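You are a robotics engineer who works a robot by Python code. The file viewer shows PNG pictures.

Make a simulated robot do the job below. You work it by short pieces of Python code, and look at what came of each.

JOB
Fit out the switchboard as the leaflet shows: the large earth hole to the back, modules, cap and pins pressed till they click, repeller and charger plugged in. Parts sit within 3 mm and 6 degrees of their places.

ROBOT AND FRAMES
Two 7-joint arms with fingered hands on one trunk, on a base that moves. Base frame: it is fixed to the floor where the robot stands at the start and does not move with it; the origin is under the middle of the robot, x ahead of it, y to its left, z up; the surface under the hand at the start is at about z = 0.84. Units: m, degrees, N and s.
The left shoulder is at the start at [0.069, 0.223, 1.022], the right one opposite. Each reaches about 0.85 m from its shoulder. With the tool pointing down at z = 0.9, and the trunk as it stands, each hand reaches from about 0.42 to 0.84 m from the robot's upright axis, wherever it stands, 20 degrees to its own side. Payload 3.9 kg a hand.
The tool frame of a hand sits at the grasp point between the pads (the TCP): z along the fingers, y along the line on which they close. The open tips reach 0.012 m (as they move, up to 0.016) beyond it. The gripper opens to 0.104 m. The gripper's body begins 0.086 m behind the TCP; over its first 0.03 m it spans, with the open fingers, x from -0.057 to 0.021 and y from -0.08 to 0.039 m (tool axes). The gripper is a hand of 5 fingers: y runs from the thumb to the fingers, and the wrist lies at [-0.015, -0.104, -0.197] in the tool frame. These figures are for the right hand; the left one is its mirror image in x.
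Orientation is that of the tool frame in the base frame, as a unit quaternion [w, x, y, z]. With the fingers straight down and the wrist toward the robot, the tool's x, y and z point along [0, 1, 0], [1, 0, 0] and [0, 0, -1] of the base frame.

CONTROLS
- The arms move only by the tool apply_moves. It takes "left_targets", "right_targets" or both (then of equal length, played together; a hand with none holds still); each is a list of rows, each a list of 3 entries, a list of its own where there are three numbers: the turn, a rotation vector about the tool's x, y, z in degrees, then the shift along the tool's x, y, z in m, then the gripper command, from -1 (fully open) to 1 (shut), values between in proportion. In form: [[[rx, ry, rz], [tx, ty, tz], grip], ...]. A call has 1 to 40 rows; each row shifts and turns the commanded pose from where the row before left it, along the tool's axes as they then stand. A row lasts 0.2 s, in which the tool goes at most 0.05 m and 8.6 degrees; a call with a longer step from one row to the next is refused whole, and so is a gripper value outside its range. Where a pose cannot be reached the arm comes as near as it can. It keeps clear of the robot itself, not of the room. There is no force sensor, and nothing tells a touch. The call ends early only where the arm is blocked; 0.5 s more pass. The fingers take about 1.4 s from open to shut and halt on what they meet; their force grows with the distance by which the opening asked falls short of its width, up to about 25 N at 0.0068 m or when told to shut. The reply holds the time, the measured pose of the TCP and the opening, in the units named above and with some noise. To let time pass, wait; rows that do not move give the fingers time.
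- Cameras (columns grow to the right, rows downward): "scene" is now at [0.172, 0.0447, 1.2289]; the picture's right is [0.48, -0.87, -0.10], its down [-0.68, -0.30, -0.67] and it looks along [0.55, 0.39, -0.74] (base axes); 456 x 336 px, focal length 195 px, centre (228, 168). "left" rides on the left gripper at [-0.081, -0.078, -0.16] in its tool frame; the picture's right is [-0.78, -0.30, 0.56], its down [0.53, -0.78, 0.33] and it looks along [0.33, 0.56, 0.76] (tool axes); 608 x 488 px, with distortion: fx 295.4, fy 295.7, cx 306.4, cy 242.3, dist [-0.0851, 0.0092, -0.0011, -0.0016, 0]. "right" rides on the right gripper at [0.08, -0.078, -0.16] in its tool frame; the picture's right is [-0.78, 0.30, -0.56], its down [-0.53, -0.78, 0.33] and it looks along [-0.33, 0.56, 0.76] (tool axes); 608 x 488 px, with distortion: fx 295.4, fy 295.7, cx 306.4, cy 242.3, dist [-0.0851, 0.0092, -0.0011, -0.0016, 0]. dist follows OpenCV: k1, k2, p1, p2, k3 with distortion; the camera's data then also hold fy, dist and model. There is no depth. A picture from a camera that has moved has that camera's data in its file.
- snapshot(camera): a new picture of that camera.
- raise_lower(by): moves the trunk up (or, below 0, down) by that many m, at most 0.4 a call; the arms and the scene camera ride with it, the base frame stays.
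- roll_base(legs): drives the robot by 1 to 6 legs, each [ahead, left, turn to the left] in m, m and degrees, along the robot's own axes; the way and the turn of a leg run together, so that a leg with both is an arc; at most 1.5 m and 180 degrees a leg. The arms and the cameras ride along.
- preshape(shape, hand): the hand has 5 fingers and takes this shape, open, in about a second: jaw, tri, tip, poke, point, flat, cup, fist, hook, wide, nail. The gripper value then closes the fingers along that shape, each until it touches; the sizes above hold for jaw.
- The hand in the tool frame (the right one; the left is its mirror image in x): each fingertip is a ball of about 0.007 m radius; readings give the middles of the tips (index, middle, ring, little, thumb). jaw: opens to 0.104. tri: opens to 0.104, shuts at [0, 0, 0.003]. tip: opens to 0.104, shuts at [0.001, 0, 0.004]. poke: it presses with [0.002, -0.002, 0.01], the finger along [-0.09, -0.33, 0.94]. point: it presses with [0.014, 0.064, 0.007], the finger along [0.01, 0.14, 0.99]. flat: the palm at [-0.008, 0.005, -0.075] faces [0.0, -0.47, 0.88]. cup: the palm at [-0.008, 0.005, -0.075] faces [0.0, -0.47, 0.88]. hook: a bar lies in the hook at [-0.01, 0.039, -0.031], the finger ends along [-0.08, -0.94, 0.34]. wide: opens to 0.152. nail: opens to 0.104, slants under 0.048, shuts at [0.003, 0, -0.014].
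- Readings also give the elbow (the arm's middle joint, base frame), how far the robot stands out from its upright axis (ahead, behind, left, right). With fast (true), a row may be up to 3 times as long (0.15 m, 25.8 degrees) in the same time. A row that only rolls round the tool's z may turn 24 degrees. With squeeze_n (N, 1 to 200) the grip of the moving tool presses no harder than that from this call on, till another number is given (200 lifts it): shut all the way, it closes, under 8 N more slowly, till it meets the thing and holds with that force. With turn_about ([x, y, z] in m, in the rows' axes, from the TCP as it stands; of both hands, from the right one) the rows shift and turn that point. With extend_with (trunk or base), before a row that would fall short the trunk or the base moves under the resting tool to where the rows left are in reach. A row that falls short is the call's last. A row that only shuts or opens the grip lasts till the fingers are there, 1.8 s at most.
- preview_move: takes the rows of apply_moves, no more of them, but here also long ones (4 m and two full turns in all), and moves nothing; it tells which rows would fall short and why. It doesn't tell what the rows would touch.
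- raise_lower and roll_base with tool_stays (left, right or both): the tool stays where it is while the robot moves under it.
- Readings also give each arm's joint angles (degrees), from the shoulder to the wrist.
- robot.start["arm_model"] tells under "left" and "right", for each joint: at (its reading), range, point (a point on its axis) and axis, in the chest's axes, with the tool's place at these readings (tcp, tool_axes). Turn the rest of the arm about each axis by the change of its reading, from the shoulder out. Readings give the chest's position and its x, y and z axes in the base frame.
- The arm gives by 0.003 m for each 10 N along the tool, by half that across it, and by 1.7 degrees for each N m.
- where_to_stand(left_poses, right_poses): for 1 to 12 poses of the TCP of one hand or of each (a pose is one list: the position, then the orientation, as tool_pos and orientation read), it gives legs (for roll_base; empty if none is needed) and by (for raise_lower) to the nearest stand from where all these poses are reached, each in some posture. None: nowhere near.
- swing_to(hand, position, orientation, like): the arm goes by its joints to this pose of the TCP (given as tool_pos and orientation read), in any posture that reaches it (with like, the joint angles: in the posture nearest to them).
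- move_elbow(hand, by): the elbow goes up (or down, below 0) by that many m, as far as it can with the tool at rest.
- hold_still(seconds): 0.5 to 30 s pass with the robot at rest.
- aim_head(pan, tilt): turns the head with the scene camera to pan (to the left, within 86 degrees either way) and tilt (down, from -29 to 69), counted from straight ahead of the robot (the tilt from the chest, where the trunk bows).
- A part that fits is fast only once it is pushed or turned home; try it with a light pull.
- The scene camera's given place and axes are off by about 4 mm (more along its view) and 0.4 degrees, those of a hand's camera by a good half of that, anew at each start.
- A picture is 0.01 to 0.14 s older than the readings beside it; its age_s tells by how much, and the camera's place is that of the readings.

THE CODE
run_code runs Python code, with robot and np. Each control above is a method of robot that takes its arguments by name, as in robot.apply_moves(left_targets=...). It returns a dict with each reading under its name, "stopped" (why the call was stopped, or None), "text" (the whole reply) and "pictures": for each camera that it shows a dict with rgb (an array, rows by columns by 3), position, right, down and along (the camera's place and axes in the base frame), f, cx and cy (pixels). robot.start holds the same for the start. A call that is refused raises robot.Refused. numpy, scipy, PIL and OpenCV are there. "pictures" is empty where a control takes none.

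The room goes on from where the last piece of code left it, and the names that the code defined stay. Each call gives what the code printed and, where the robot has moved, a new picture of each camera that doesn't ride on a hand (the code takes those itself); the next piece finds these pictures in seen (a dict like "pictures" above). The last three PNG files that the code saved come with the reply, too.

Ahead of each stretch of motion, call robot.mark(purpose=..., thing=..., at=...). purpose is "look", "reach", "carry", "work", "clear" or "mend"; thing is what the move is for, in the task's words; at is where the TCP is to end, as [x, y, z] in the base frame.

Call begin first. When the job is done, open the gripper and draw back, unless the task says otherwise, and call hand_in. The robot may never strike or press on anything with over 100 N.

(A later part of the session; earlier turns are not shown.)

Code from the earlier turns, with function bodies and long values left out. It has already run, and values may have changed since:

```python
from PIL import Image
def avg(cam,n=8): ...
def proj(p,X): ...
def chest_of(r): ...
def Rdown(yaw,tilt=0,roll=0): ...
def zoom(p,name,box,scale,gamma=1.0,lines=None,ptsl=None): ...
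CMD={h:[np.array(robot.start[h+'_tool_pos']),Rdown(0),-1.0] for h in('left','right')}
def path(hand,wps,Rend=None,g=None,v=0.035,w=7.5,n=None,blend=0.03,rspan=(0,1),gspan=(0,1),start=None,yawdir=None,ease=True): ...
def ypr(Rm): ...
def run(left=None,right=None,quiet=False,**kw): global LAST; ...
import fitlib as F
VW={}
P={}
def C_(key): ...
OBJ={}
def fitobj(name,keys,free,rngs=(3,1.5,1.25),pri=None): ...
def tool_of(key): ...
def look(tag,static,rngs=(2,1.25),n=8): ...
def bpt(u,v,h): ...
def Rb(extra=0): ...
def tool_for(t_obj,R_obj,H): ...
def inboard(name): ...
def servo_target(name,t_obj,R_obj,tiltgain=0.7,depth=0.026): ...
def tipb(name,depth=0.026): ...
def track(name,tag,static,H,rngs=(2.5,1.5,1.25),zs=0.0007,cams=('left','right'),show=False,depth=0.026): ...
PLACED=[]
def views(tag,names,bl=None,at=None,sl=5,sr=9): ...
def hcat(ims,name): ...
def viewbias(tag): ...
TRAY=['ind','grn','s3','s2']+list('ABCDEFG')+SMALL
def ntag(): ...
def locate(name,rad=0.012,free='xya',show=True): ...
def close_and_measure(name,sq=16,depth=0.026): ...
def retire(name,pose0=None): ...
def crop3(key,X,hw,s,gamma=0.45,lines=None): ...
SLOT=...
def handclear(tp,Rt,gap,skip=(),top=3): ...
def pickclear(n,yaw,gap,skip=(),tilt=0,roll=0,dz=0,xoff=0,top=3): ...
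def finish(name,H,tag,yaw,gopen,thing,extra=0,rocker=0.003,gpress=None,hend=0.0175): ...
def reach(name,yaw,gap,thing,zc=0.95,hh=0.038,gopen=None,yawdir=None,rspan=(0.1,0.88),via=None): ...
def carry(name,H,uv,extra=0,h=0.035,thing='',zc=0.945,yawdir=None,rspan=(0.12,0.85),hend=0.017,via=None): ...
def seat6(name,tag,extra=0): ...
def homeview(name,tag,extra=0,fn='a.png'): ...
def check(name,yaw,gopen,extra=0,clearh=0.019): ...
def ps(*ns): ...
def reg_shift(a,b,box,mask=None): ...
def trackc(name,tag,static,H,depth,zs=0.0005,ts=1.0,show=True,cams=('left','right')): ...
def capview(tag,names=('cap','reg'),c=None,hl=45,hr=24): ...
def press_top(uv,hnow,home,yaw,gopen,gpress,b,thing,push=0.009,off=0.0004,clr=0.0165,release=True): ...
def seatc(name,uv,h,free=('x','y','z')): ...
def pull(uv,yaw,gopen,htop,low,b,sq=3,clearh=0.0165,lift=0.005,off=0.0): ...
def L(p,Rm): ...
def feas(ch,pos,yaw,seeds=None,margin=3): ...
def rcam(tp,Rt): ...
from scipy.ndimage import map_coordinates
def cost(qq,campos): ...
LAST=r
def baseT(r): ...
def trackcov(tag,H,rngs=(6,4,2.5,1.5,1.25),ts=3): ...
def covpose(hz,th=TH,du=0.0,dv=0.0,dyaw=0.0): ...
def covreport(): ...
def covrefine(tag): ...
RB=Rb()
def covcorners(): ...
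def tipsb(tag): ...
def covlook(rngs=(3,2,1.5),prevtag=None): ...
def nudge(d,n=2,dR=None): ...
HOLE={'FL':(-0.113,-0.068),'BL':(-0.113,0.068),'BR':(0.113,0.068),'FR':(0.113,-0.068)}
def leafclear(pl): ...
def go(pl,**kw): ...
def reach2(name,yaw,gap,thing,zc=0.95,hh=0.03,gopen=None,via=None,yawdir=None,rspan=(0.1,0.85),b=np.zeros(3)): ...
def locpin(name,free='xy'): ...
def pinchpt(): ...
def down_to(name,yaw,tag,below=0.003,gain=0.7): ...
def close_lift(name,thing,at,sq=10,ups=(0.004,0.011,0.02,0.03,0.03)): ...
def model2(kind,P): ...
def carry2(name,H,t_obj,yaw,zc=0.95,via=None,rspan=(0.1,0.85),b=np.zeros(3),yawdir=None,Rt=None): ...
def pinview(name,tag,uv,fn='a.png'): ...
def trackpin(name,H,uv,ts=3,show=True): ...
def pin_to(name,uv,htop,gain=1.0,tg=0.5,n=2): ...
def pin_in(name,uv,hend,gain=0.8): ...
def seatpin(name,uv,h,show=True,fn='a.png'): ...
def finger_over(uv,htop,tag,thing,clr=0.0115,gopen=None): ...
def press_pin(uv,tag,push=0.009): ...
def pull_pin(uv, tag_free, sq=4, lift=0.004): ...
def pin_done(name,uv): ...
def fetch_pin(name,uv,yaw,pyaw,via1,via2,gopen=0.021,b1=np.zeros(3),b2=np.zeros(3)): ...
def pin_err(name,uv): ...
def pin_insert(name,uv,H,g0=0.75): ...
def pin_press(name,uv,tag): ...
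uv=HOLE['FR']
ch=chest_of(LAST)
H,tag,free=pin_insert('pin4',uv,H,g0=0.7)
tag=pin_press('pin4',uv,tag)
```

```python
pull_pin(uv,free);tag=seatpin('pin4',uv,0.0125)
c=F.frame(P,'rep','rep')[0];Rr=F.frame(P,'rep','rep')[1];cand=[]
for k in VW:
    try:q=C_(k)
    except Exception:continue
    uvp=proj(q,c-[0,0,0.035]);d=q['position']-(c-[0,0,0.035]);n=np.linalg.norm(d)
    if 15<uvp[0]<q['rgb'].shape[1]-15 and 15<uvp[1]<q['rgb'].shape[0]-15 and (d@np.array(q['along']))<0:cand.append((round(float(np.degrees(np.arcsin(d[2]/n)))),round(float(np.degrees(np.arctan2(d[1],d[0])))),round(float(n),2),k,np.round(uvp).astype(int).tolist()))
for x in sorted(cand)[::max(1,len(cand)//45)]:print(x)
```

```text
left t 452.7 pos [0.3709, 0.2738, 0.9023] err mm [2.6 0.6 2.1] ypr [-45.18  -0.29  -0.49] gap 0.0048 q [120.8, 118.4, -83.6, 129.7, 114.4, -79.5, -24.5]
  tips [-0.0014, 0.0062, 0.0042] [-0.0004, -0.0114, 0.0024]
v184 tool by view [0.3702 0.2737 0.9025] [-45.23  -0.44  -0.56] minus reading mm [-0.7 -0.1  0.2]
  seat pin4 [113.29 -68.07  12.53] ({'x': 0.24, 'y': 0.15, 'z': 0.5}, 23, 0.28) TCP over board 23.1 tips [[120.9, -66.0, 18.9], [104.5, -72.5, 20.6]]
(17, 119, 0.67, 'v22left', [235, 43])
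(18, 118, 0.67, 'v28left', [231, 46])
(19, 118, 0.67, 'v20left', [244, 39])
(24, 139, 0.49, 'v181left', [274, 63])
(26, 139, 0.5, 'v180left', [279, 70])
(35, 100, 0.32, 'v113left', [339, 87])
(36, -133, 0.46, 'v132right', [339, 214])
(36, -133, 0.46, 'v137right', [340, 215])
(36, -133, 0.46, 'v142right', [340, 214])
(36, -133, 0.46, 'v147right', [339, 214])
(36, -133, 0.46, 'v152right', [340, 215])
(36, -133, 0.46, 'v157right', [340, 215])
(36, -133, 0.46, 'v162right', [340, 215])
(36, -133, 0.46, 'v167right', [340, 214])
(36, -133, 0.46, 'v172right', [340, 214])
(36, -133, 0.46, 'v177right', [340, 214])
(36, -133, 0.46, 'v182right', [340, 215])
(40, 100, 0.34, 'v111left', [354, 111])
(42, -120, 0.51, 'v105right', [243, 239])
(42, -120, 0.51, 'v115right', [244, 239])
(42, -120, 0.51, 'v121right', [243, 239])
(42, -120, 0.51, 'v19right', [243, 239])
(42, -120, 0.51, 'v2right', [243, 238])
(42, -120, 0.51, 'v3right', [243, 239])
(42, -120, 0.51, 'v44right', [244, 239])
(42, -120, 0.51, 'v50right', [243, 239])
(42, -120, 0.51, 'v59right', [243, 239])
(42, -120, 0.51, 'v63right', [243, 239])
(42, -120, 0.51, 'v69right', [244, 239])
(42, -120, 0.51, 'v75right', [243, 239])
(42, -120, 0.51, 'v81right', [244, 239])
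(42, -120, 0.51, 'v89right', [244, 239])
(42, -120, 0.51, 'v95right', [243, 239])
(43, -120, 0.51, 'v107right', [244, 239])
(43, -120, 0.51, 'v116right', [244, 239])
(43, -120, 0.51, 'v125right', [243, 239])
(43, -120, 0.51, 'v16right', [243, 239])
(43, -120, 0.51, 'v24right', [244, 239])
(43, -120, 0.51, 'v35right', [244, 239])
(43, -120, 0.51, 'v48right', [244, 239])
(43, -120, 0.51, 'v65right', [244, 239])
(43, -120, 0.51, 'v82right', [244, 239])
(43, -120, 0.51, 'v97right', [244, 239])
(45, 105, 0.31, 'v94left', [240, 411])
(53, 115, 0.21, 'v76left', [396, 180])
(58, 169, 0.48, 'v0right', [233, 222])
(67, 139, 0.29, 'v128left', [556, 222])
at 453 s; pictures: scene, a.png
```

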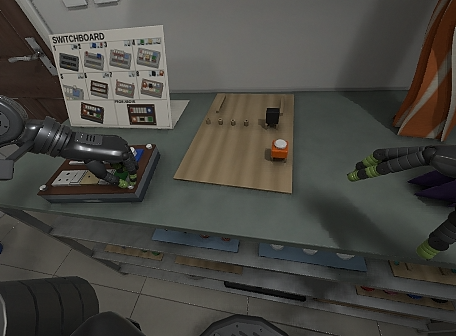

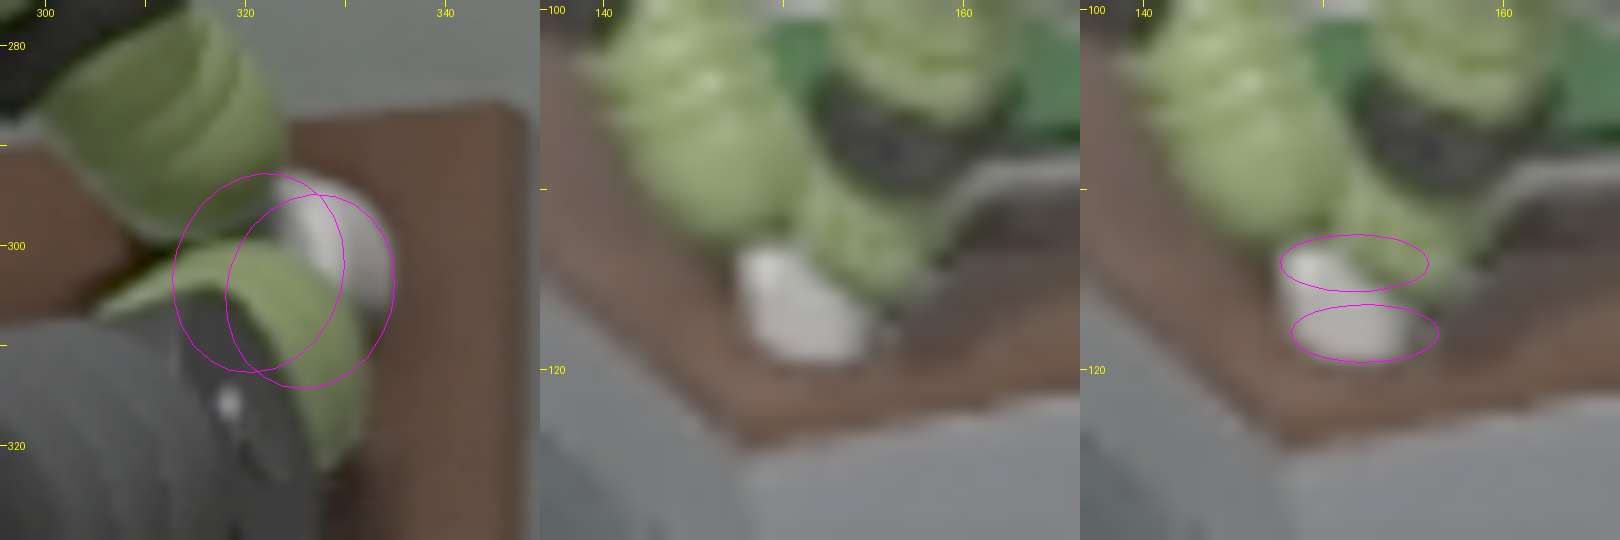

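```python
pin_done('pin4',HOLE['FR'])
c=F.frame(P,'rep','rep')[0];X=c-[0,0,0.028]
def stack(keys,X,hw,s):
    q0=C_(keys[0]);uv=np.round(proj(q0,X)).astype(int);acc=0
    for k in keys:
        q=C_(k);d=proj(q,X)-proj(q0,X);yy,xx=np.mgrid[0:2*hw*s,0:2*hw*s]
        acc=acc+np.stack([map_coordinates(q['rgb'][...,ch].astype(float),[uv[1]-hw+(yy+.5)/s-.5+d[1],uv[0]-hw+(xx+.5)/s-.5+d[0]],order=3) for ch in range(3)],-1)
    return Image.fromarray((np.clip(acc/len(keys)/255,0,1)**0.5*255).astype(np.uint8))
ims=[crop3('v181left',X,24,11,0.45),stack(['v%dright'%i for i in range(100,127,2)],X,24,11),crop3('v113left',X,33,8,0.45)]
hcat(ims,'a.png')
sc=avg('scene',40);uv=np.round(proj(sc,X)).astype(int);im1=zoom(sc,None,(uv[0]-16,uv[1]-16,uv[0]+16,uv[1]+16),20,0.45)
Xc=F.frame(P,'chg','chg')[0]-[0,0,0.04];uv=np.round(proj(sc,Xc)).astype(int);im2=zoom(sc,None,(uv[0]-16,uv[1]-16,uv[0]+16,uv[1]+16),20,0.45);hcat([im1,im2],'b.png');print(sc['position'])
```

```text
[ 0.2207 -0.0703  1.2264]
at 453 s; pictures: a.png, b.png
```

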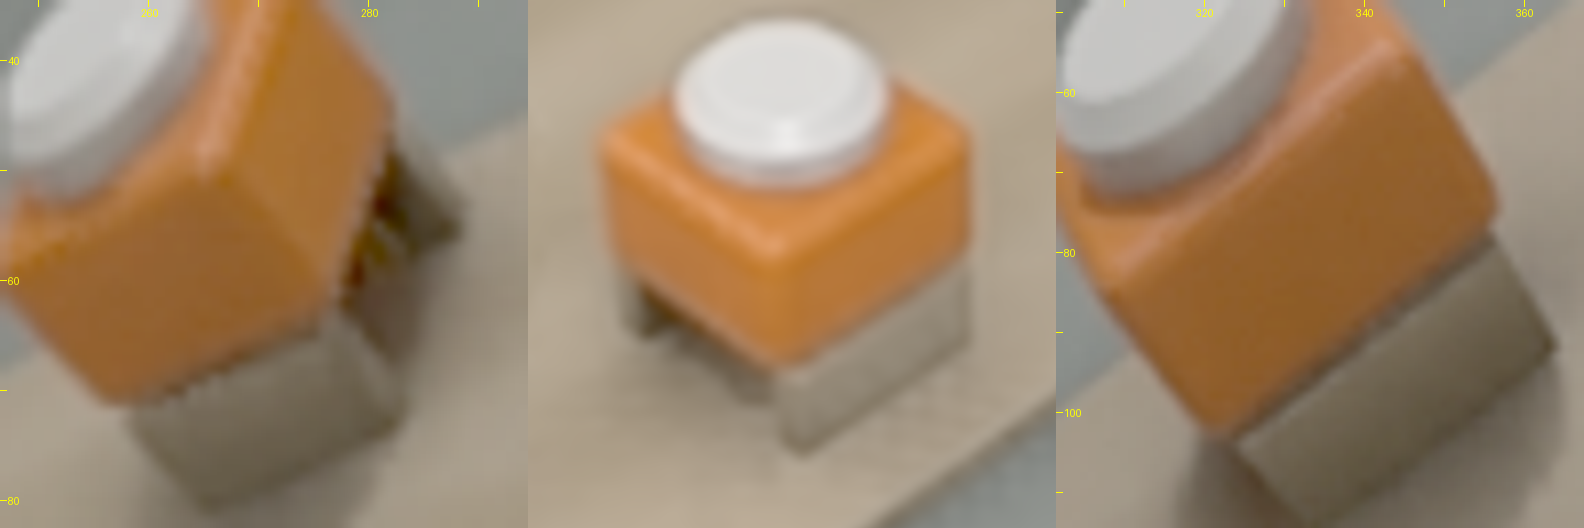

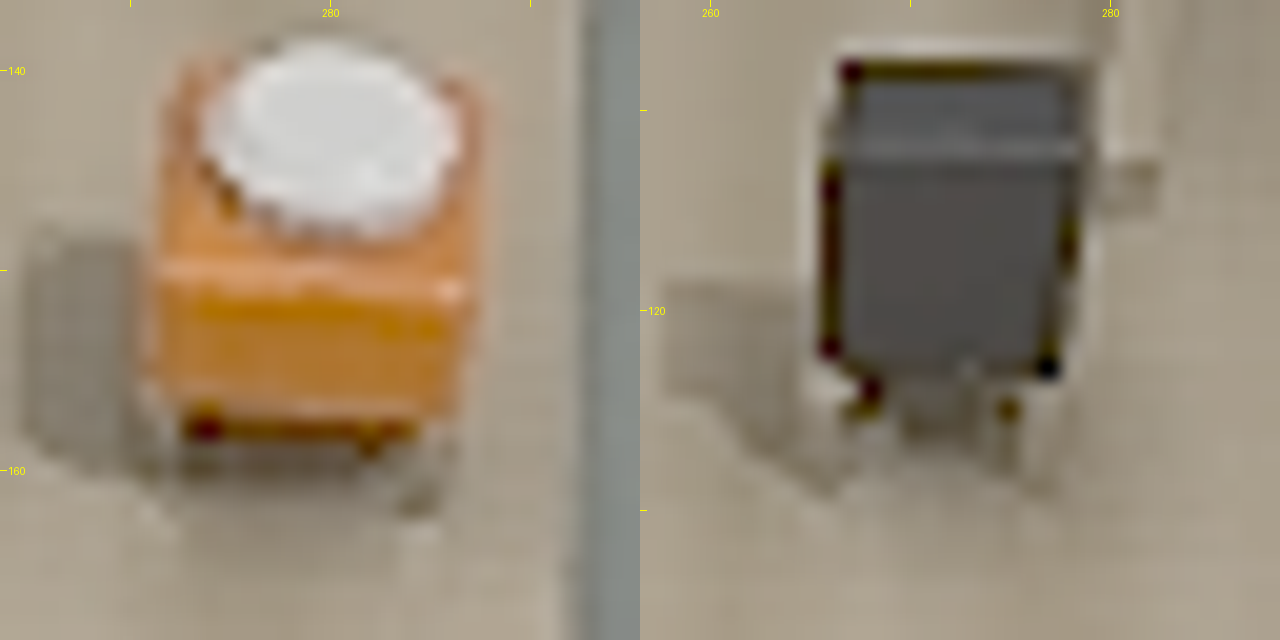

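```python
c,Rr=F.frame(P,'rep','rep');print({k:round(float(P[k])*1e3,2) for k in('h3u','h3v','h3r','hev','her','h2u','h2v','h2r')})
def prongs(sgn,q,col,L=0.015):
    ls=[]
    for u,v,r in((-0.0105,-0.00865,0.0025),(0.0105,-0.00865,0.0025),(0,0.01105,0.0035)):
        ctr=c+Rr@[u,sgn*v,0];d=ctr-q['position'];n=np.cross(d,[0,0,1]);n/=np.linalg.norm(n)
        ls.append((np.array([ctr+n*r*s+[0,0,-0.026-h] for s,h in((1,0),(1,L),(-1,L),(-1,0))]),col))
    return ls
lf=avg('left',40);q=C_('v184left');q['rgb']=lf['rgb'];X=c+Rr@[0,-0.012,-0.033];uv=np.round(proj(q,X)).astype(int);box=(uv[0]-15,uv[1]-15,uv[0]+15,uv[1]+15)
hcat([zoom(q,None,box,17,0.4),zoom(q,None,box,17,0.4,prongs(1,q,(0,255,0))),zoom(q,None,box,17,0.4,prongs(-1,q,(255,0,255)))],'a.png')
q=C_('v113left');X=c+Rr@[0,0,-0.033]
ims=[]
for k in('v176left','v177left','v168left','v159left','v146left'):
    q=C_(k);print(k,np.round(proj(q,X)))
```

```text
{'h3u': 10.48, 'h3v': -8.67, 'h3r': 2.98, 'hev': 11.03, 'her': 3.98, 'h2u': 9.51, 'h2v': 0.08, 'h2r': 2.77}
v176left [660. 356.]
v177left [677. 352.]
v168left [847. 578.]
v159left [1631.  653.]
v146left [30026.  9053.]
at 453 s; pictures: a.png
```

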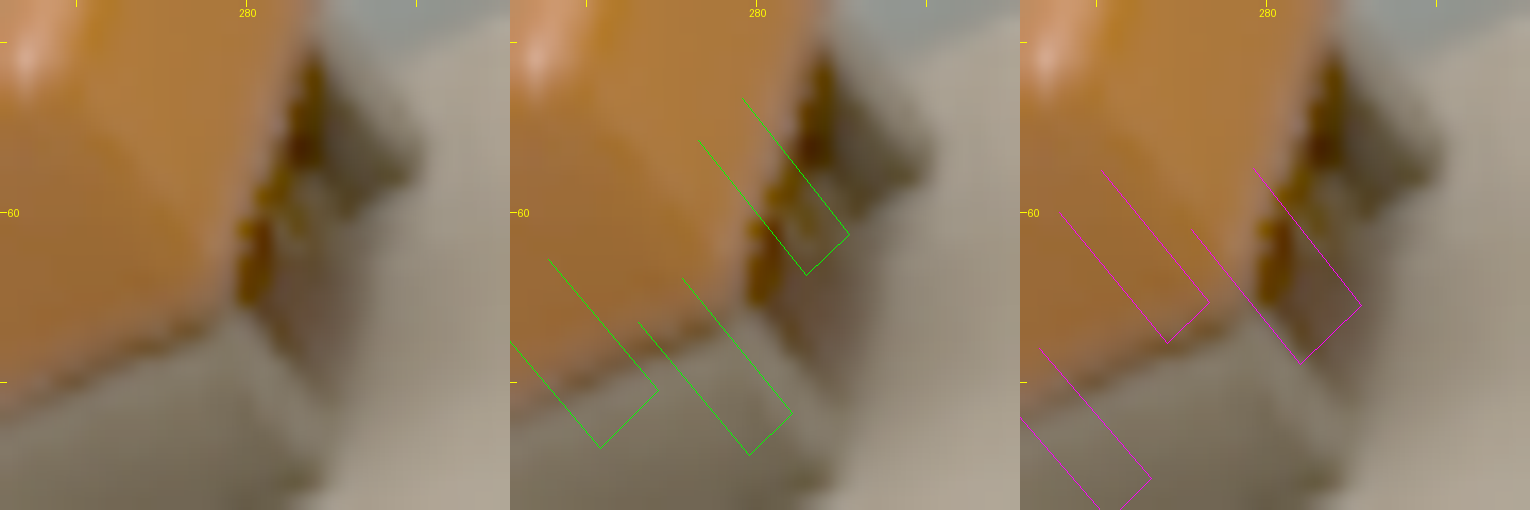

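```python
yaw=P['rep.a'];print(pickclear('rep',yaw,0.05,dz=-0.0055,top=2),handclear(c-[0,0,0.0055],Rdown(yaw),0.04,top=2))
reach2('rep',yaw,0.05,'repeller',gopen=0.019,hh=0.035,zc=0.95);tag=locate('rep',show=False)
down_to('rep',P['rep.a'],tag,below=0.009);tag=locate('rep',show=False)
tp,Rt=tool_of(tag+'left');e=Rt.T@(F.frame(P,'rep','rep')[0]-tp)-pinchpt()+[0,0,0.009];print('  part from pinch',np.round(e*1e3,1));views(tag,['rep'],None,'rep')
```

```text
[(76.7, 'chg', 'idx'), (291.1, 'cover', 'lit')] [(0.2, 'rep', 'th'), (78.9, 'chg', 'idx')]
left t 457.3 pos [0.5956, -0.0182, 0.9255] err mm [-2.7  0.1 -0. ] ypr [ 9.65  0.18 -0.15] gap 0.0496 q [115.7, 37.5, -86.7, 110.9, 67.2, -95.5, 86.2]
v185 tool by view [ 0.5965 -0.0176  0.9247] [ 9.45  0.26 -0.24] minus reading mm [ 0.9  0.6 -0.8]
  search (np.float64(0.8281785838233855), array([ 0.   , -0.001,  0.   ]), np.float64(3.0))
  rep [ 0.5985 -0.018   0.8905  9.809   0.      0.    ] moved [0.8 0.4 0. ] ({'x': 0.08, 'y': 0.08, 'a': 0.54}, 201, 0.43) tips in part [[-0.4, 29.8, 30.0], [-0.9, -35.1, 31.2]]
left t 458.5 pos [0.5986, -0.0174, 0.8836] err mm [-1.2  1.1 -1.9] ypr [ 9.65  0.34 -0.13] gap 0.0496 q [110.9, 37.9, -89.9, 112.0, 61.9, -91.9, 88.6]
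v186 tool by view [ 0.5993 -0.0183  0.8829] [ 9.65  0.21 -0.1 ] minus reading mm [ 0.7 -0.9 -0.7]
  search (np.float64(0.7356690984874622), array([0., 0., 0.]), np.float64(3.0))
  rep [ 0.5981 -0.0186  0.8905  9.1114  0.      0.    ] moved [-0.4 -0.6 -0.7] ({'x': 0.08, 'y': 0.08, 'a': 0.53}, 158, 0.41) tips in part [[-0.3, 33.0, -11.8], [0.2, -31.9, -10.7]]
  part from pinch [-0.1 -1.  -2.3]
at 459 s; pictures: scene, v_v186.png
```

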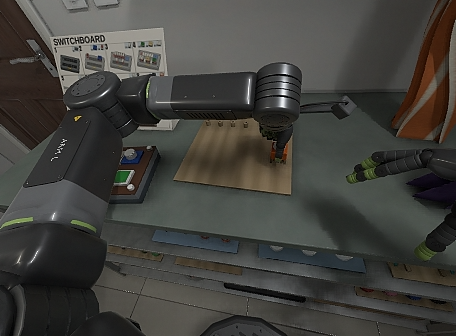

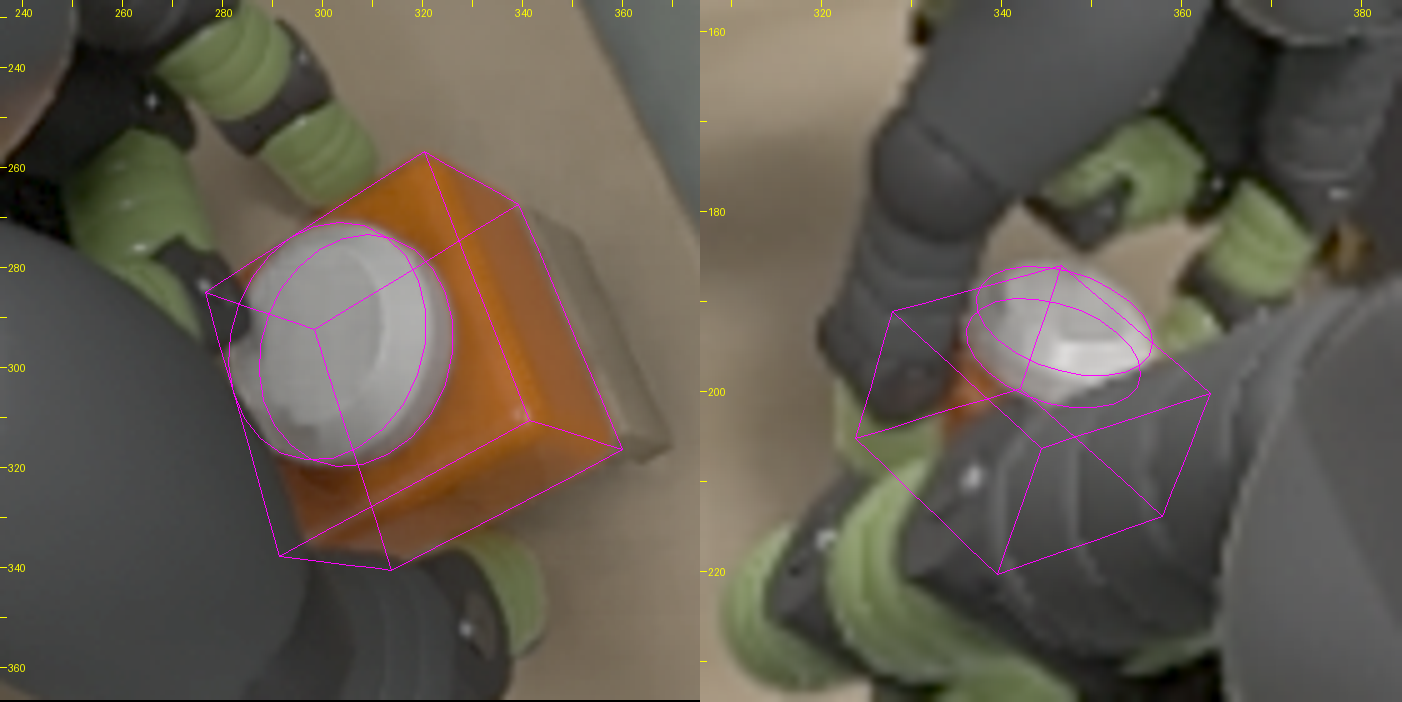

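```python
retire('rep');H,tag,bl=close_and_measure('rep',20);T=LAST['left_fingertips'];assert 0.043<T[0][1]-T[4][1]<0.054
TRAY.remove('rep');SLOT['rep']=SLOT['s3'];uv=SLOT['rep'];robot.mark(purpose='carry',thing='repeller',at=bpt(*uv,0.029).tolist())
tp,Rt=tool_for(bpt(*uv,0.062),Rb(),H);y=ypr(Rt)[0];Rt=Rdown(20+0.5*(y-20));tp=bpt(*uv,0.062)-Rt@H[0]-[0.001,0.001,0.001];print(y,tp)
p0,R0_,g=CMD['left'];s=[p0+[0,0,0.005],R0_,g]
pl=[tuple(s)]+path('left',[[p0[0],p0[1],0.965],[0.49,0.33,0.965],[tp[0],tp[1],0.965],tp],Rt,start=s,rspan=(0.3,0.9),blend=0.035,v=0.038);go(pl)
tag=ntag();H=track('rep',tag,['board']+PLACED,H,show=False)
X=bpt(*uv,0.03);hcat([crop3(tag+'left',X,60,6,0.55),crop3(tag+'right',X,24,15,0.55)],'a.png')
```

```text
left t 459.9 pos [0.5985, -0.0175, 0.8837] err mm [-1.3  1.  -1.8] ypr [ 9.49  0.17 -0.15] gap 0.035 q [110.9, 37.9, -89.9, 112.0, 61.9, -91.9, 88.6]
  tips [-0.001, 0.024, 0.0033] [0.0006, -0.0263, 0.0029]
v187 tool by view [ 0.5993 -0.0183  0.8831] [ 9.62  0.19 -0.09] minus reading mm [ 0.8 -0.8 -0.6]
  inhand [ 0.2 -0.5 -7.4] rel yaw 0.15 ({'x': 0.12, 'y': 0.09, 'a': 0.6}, 117, 0.43)
19.77 [0.3346 0.4617 0.933 ]
left t 464.9 pos [0.3374, 0.4613, 0.9301] err mm [ 2.8 -0.4 -2.9] ypr [19.95  0.03 -0.16] gap 0.0344 q [128.4, 128.1, -76.2, 119.7, 82.8, -92.2, 13.0]
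v188 tool by view [0.3378 0.4624 0.9301] [19.89 -0.03 -0.09] minus reading mm [ 0.4  1.1 -0. ]
  rep top [-72.36 -33.67  58.4 ] ang [-1.76 -0.18 -0.42] tip [-72.17 -33.75  32.4 ] inhand [-1.4 -0.2 -7.8] fit ({'x': 0.15, 'y': 0.19, 'z': 0.31, 'a': 0.42, 'ru': 0.42, 'rv': 0.3}, 153, 0.49)
at 465 s; pictures: scene, a.png
```

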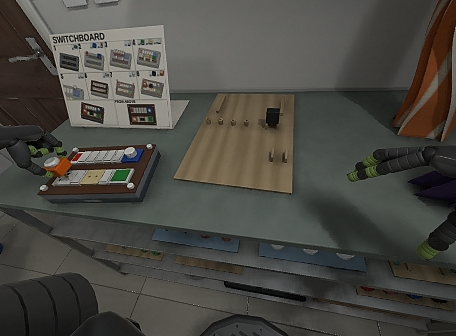

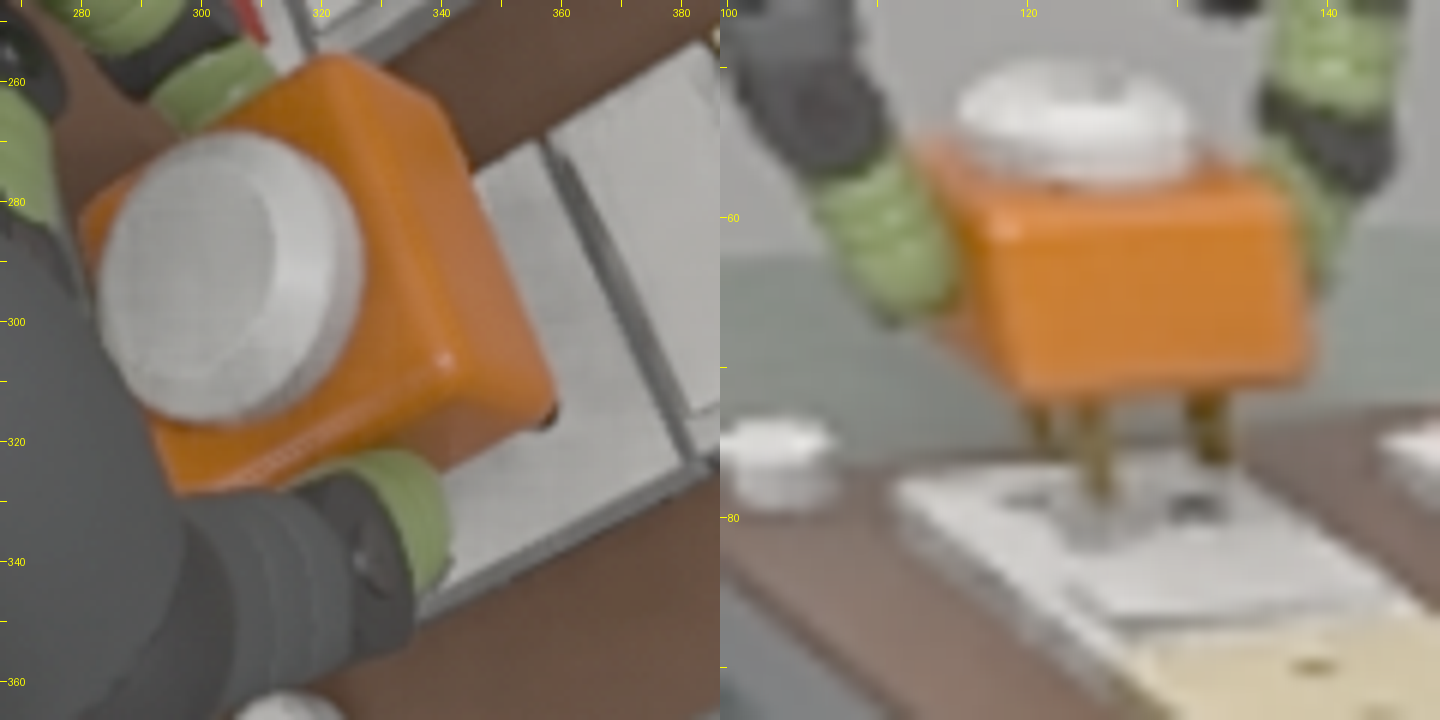

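```python
PR={'rep':((-0.0105,-0.00867,0.0025),(0.0105,-0.00867,0.0025),(0,0.01103,0.0035)),'chg':((-0.0095,0,0.002),(0.0095,0,0.002))};BH_={'rep':0.026,'chg':0.040};PL={'rep':0.015,'chg':0.015};SOCK={'rep':'s3','chg':'s2'}
def plugview(name,tag,fn='a.png'):
    c,Rr=F.frame(P,name,name);q=C_(tag+'right');ls=[]
    for u,v,r in PR[name]:
        ctr=c+Rr@[u,v,0];d=ctr-q['position'];n=np.cross(d,[0,0,1]);n/=np.linalg.norm(n)
        ls.append((np.array([ctr+n*r*s-Rr[:,2]*(BH_[name]+h) for s,h in((1,0),(1,PL[name]),(-1,PL[name]),(-1,0))]),(0,255,0)))
    lb=[(w,(255,0,255)) for w in F.wire(P,name,name)]+[(w,(0,255,255)) for w in F.wire(P,SOCK[name],OBJ[SOCK[name]])]
    X=(c+bpt(*SLOT[name],0.008))/2
    hcat([crop3(tag+'left',X,54,5,0.55,lb),crop3(tag+'right',X,21,13,0.55),crop3(tag+'right',X,21,13,0.55,lb+ls)],fn)
    tb=F.frame(P,'board','board')[0];s0,Rs=F.frame(P,SOCK[name],OBJ[SOCK[name]])
    print('  prong tips from holes',[np.round(Rs.T@(c+Rr@[u,v,-BH_[name]-PL[name]]-s0)*1e3-[u*1e3,v*1e3,0],1).tolist() for u,v,r in PR[name]])
plugview('rep',tag)
```

```text
prong tips from holes [[2.7, 2.5, 7.4], [2.7, 2.0, 7.6], [3.1, 2.3, 7.5]]
at 465 s; pictures: a.png
```

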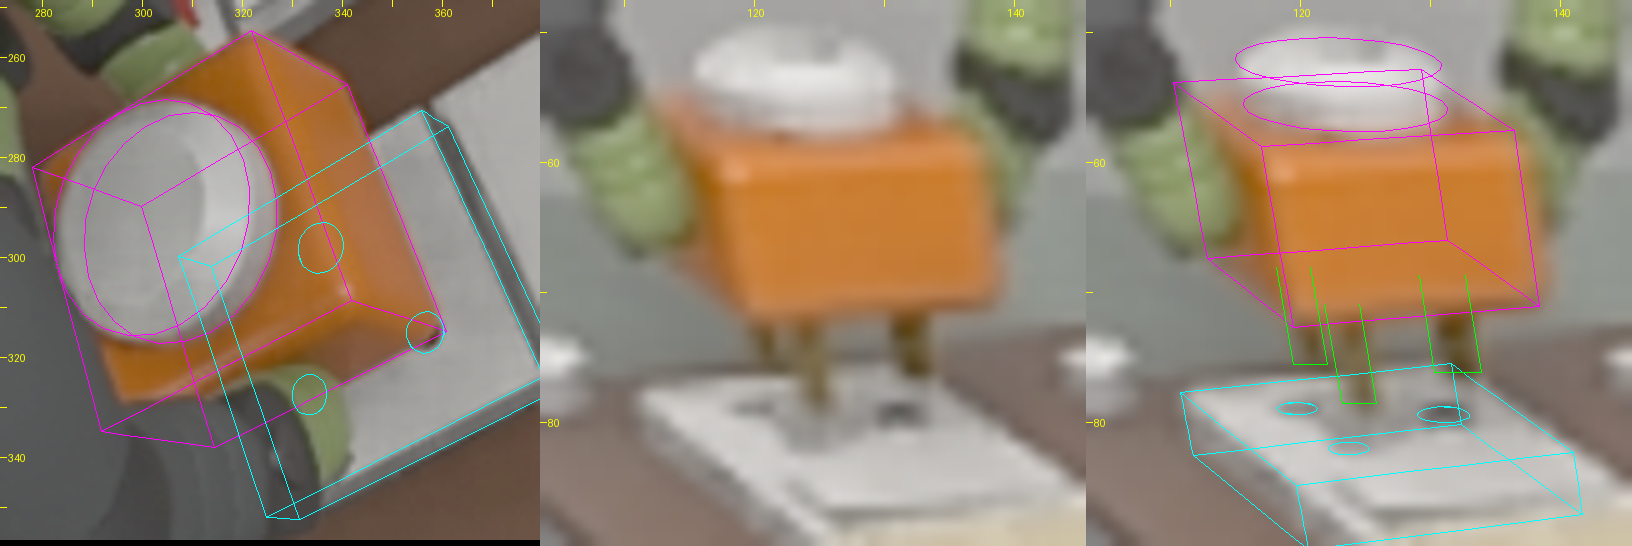

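```python
PL['rep']=0.016
def plug_to(name,htop,gain=0.8,tg=0.6,n=3):
    dp=BH_[name]+PL[name];tb=tipb(name,dp)/1e3;e=np.array(SLOT[name])-tb[:2];e=np.where(abs(e)<0.0003,0,e*gain);a=inboard(name)[1][0]
    tp,Rt=servo_target(name,bpt(*(tb[:2]+e),htop),Rb(a*0.15),tg,dp);pl=path('left',[tp],Rt,n=n,ease=False);run(pl+[pl[-1]])
plug_to('rep',0.0538);tag=ntag();H=track('rep',tag,['board']+PLACED,H,show=False,depth=0.042);plugview('rep',tag)
```

```text
left t 465.8 pos [0.3361, 0.4631, 0.9269] err mm [ 4.   0.  -1.5] ypr [21.1   0.1   0.35] gap 0.0342 q [128.1, 128.8, -76.4, 120.4, 81.8, -91.9, 13.8]
v189 tool by view [0.3355 0.463  0.9278] [20.99  0.    0.23] minus reading mm [-0.6 -0.1  0.9]
  rep top [-72.72 -35.51  55.82] ang [ 2.87 -0.11 -1.15] tip [-71.88 -35.59  13.83] inhand [-2.3 -0.1 -7.4] fit ({'x': 0.14, 'y': 0.19, 'z': 0.32, 'a': 0.42, 'ru': 0.41, 'rv': 0.29}, 153, 0.47)
  prong tips from holes [[3.6, -0.1, 3.7], [3.5, 1.1, 4.2], [2.4, 0.5, 3.9]]
at 466 s; pictures: scene, a.png
```

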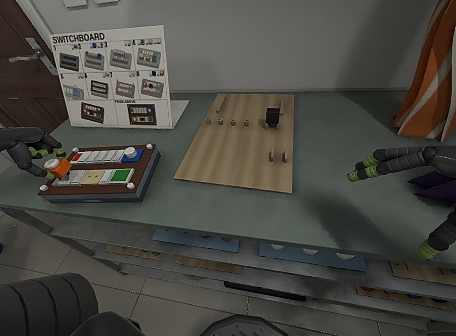

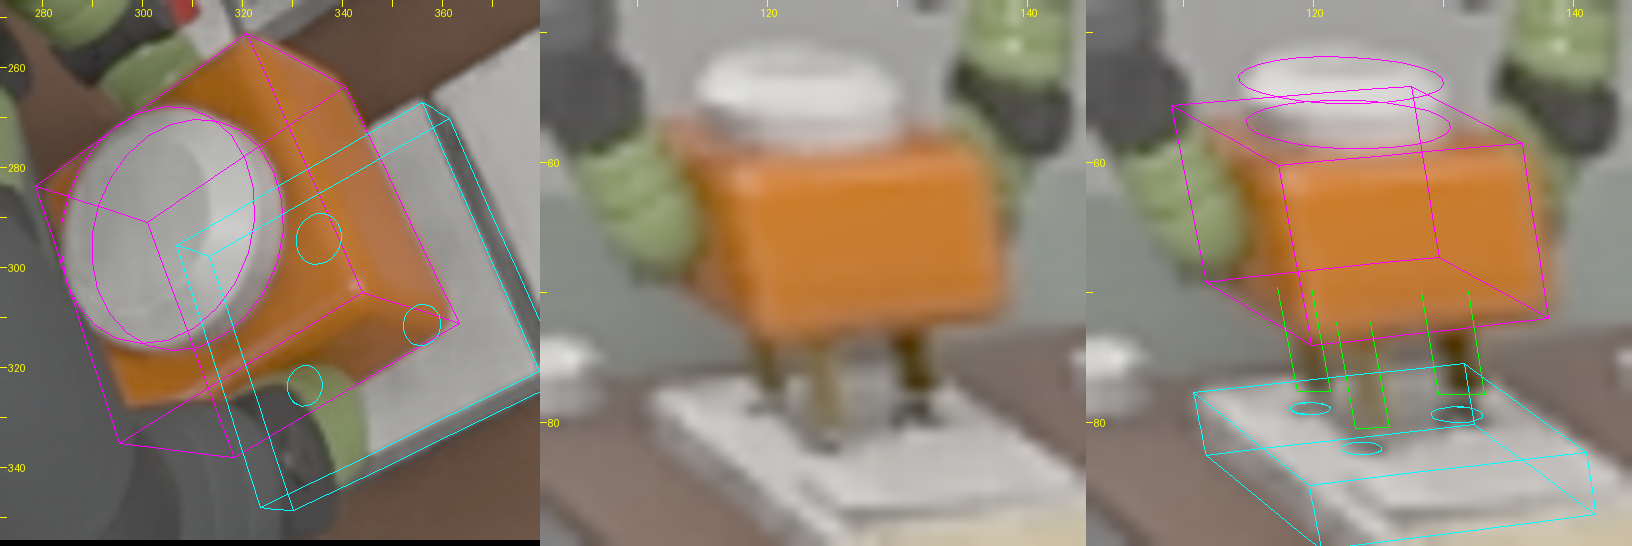

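```python
plug_to('rep',0.0542,gain=0.85,tg=0.5,n=4);tag=ntag();H=track('rep',tag,['board']+PLACED,H,show=False,depth=0.042);plugview('rep',tag);print(LAST['left_fingertips'][0],LAST['left_fingertips'][4])
```

```text
left t 467.0 pos [0.3338, 0.4653, 0.9262] err mm [ 2.7  0.  -0.6] ypr [18.81  0.16  1.01] gap 0.0335 q [128.0, 128.9, -76.2, 119.5, 82.9, -91.8, 10.7]
v190 tool by view [0.3339 0.4656 0.927 ] [18.74  0.08  0.94] minus reading mm [0.1 0.3 0.8]
  rep top [-75.83 -36.44  55.34] ang [-0.08  0.21 -0.05] tip [-75.8  -36.29  13.34] inhand [-2.1 -0.4 -7.7] fit ({'x': 0.15, 'y': 0.2, 'z': 0.33, 'a': 0.48, 'ru': 0.41, 'rv': 0.3}, 146, 0.5)
  prong tips from holes [[-0.8, -0.3, 3.4], [-0.8, -0.2, 3.4], [-0.9, -0.3, 3.5]]
[-0.0029, 0.024, 0.0039] [-0.0023, -0.026, 0.0023]
at 467 s; pictures: scene, a.png
```

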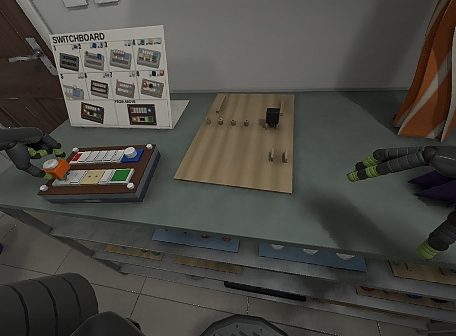

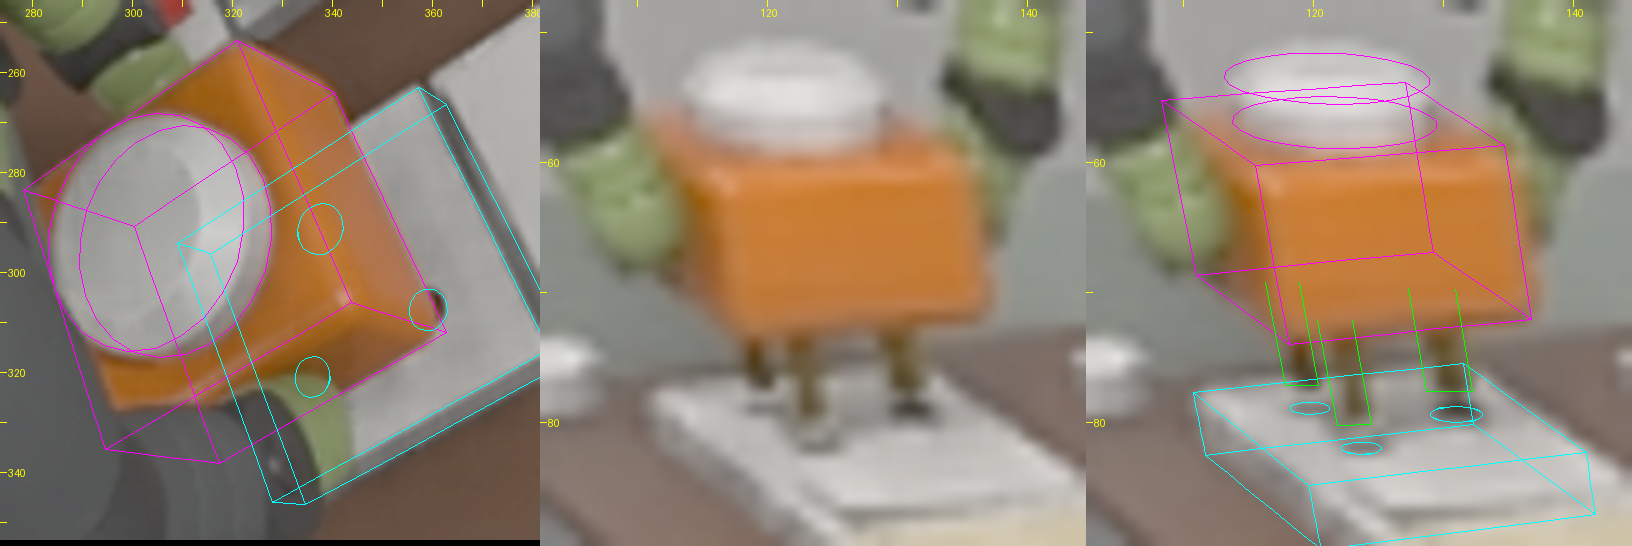

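```python
def plug_in(name,D,gain=0.6,step=0.003):
    dp=BH_[name]+PL[name];tb=tipb(name,dp)/1e3;e=np.array(SLOT[name])-tb[:2];e=np.where(abs(e)<0.0004,0,e*gain)
    p,Rt,g=CMD['left'];p=p+RB@np.r_[e,0];n=int(np.ceil((D-0.001)/step))
    run([(p-[0,0,dz],Rt,g) for dz in list(np.linspace(0.001,D,n+1))+[D]])
free=tag;plug_in('rep',0.009);tag=ntag();H=track('rep',tag,['board']+PLACED,H,show=False,depth=0.042,zs=0.001);plugview('rep',tag);print(LAST['left_fingertips'][0],LAST['left_fingertips'][4])
```

```text
left t 468.4 pos [0.334, 0.4637, 0.9195] err mm [ 2.7 -1.1  1.7] ypr [18.81  0.25  0.95] gap 0.0341 q [128.0, 129.8, -77.5, 120.1, 82.4, -90.4, 10.6]
v191 tool by view [0.3336 0.465  0.9198] [18.8   0.09  0.9 ] minus reading mm [-0.4  1.3  0.3]
  rep top [-76.27 -36.52  47.92] ang [-1.37  0.25 -1.  ] tip [-75.53 -36.33   5.93] inhand [-1.3  0.  -7.5] fit ({'x': 0.15, 'y': 0.21, 'z': 0.35, 'a': 0.49, 'ru': 0.41, 'rv': 0.31}, 154, 0.48)
  prong tips from holes [[-0.7, -0.1, -4.2], [-0.7, -0.5, -3.8], [-0.4, -0.3, -3.9]]
[-0.0016, 0.0254, 0.004] [-0.0019, -0.0261, 0.0033]
at 468 s; pictures: scene, a.png
```

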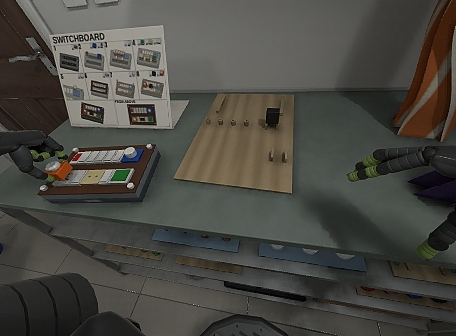

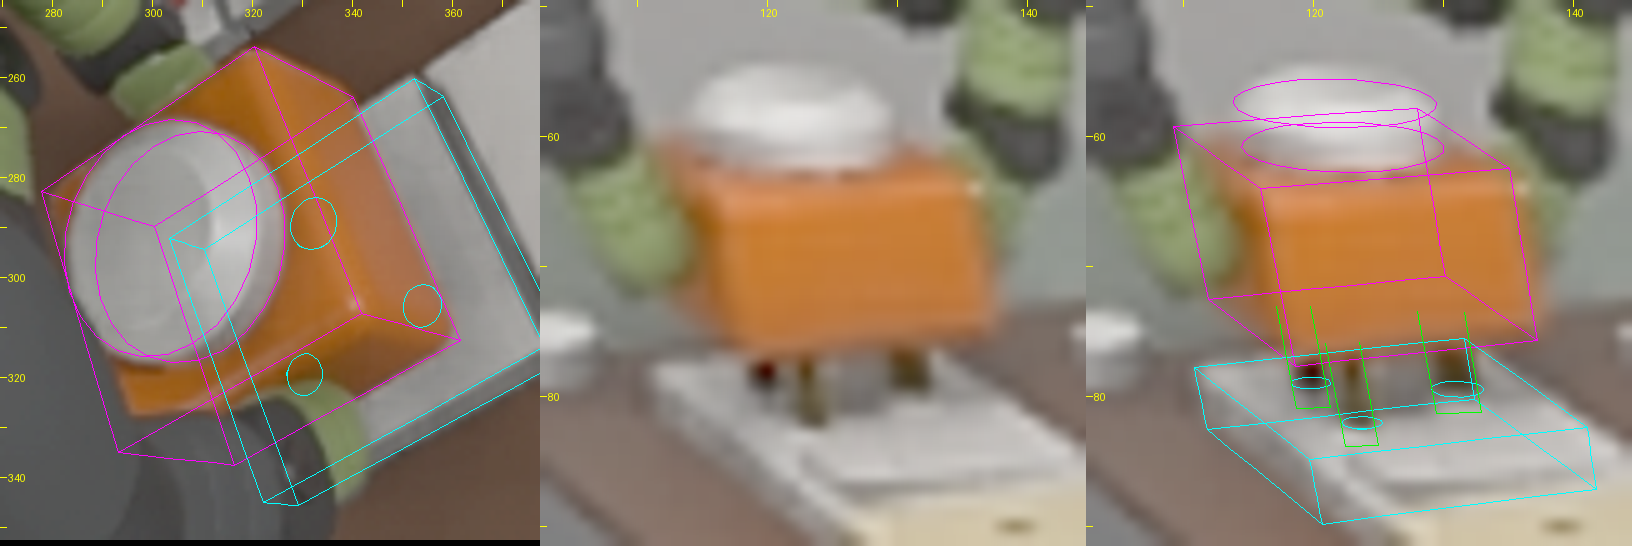

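```python
robot.mark(purpose='work',thing='repeller',at=bpt(*SLOT['rep'],0.028).tolist())
p,Rt,g=CMD['left'];p=p+RB@[0.0008,0.0003,0];D=0.019
run([(p-[0,0,dz],Rt,g) for dz in list(np.linspace(0.002,D-0.001,7))+[D,D]],squeeze_n=25)
tag=ntag();H=track('rep',tag,['board']+PLACED,H,show=False,depth=0.042,zs=0.002);plugview('rep',tag);print(LAST['left_fingertips'][0],LAST['left_fingertips'][4])
```

```text
left t 470.3 pos [0.334, 0.4622, 0.9076] err mm [ 2.2 -2.   8.8] ypr [18.8  -0.25  1.03] gap 0.0328 q [129.0, 131.2, -80.3, 120.9, 81.1, -88.5, 10.0]
v192 tool by view [0.3344 0.463  0.9071] [18.63 -0.33  0.94] minus reading mm [ 0.4  0.8 -0.5]
  rep top [-74.84 -36.36  36.44] ang [-2.1   0.37 -0.59] tip [-74.41 -36.09  -5.56] inhand [-0.5  0.2 -8.7] fit ({'x': 0.16, 'y': 0.21, 'z': 0.33, 'a': 0.57, 'ru': 0.43, 'rv': 0.42}, 132, 0.4)
  prong tips from holes [[0.3, 0.3, -15.6], [0.3, -0.3, -15.4], [0.9, -0.0, -15.4]]
[0.0002, 0.0243, 0.0041] [-0.0013, -0.0249, 0.0029]
at 470 s; pictures: scene, a.png
```

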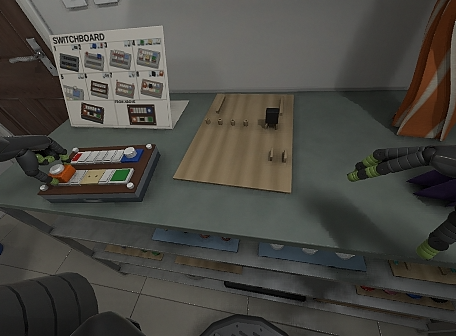

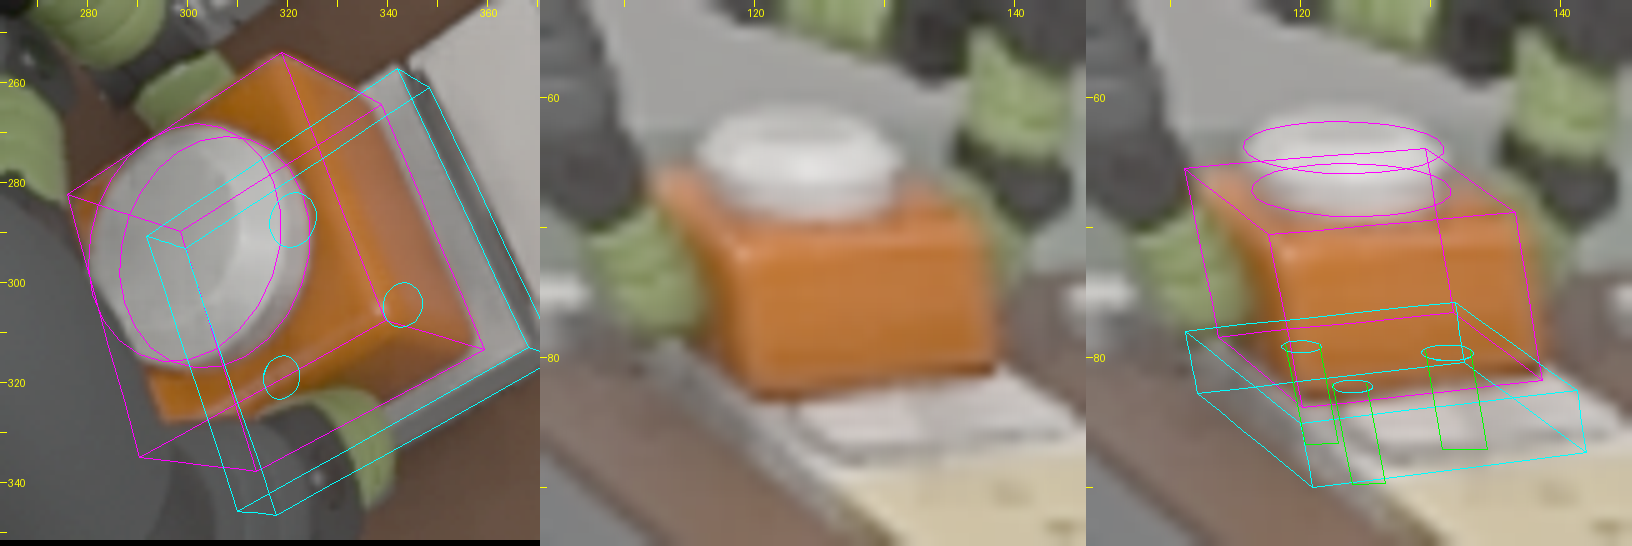

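```python
def plug_pull(name,tag,freetag,H):
    p,Rt,g=CMD['left'];load=viewbias(tag)[2]-viewbias(freetag)[2];print('  load mm',round(load*1e3,1));p=p+[0,0,load-0.0005]
    run([(p-[0,0,load/2],Rt,g),(p,Rt,g)]);run([(p,Rt,g),(p+[0,0,0.003],Rt,g),(p+[0,0,0.006],Rt,g),(p+[0,0,0.006],Rt,g)],squeeze_n=3)
    t2=ntag();look(t2,['board']+PLACED,(3,1.5,1.25));o=fitobj(name,[t2+'left',t2+'right'],['x','y','z','a','ru','rv'],(3,2,1.25),pri={name+'.ru':(0,1),name+'.rv':(0,1)})
    print('  ',name,np.round(inboard(name)[0]*1e3,2),inboard(name)[1],o[1:],'TCP rose',round(float(tool_of(t2+'left')[0][2]-tool_of(tag+'left')[0][2])*1e3,1));plugview(name,t2);return t2
tag=plug_pull('rep',tag,free,H)
```

```text
load mm 8.1
left t 471.0 pos [0.3355, 0.4626, 0.9086] err mm [ 3.7 -1.6  2.2] ypr [18.55  0.19  0.85] gap 0.0324 q [128.6, 130.9, -79.6, 120.7, 81.6, -89.1, 10.1]
left t 472.3 pos [0.3353, 0.464, 0.911] err mm [ 3.5 -0.2 -1.4] ypr [18.55  0.35  0.88] gap 0.0354 q [128.4, 130.5, -79.1, 120.5, 81.8, -89.4, 10.3]
v193 tool by view [0.3347 0.4643 0.9105] [18.65  0.25  0.83] minus reading mm [-0.6  0.3 -0.5]
   rep [-74.71 -36.51  37.09] [-0.7  -0.17  0.68] ({'x': 0.14, 'y': 0.19, 'z': 0.32, 'a': 0.41, 'ru': 0.38, 'rv': 0.29}, 172, 0.42) TCP rose 3.4
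  prong tips from holes [[-0.3, -0.5, -14.7], [-0.3, -0.6, -14.9], [-0.2, -0.6, -14.8]]
at 472 s; pictures: scene, a.png
```

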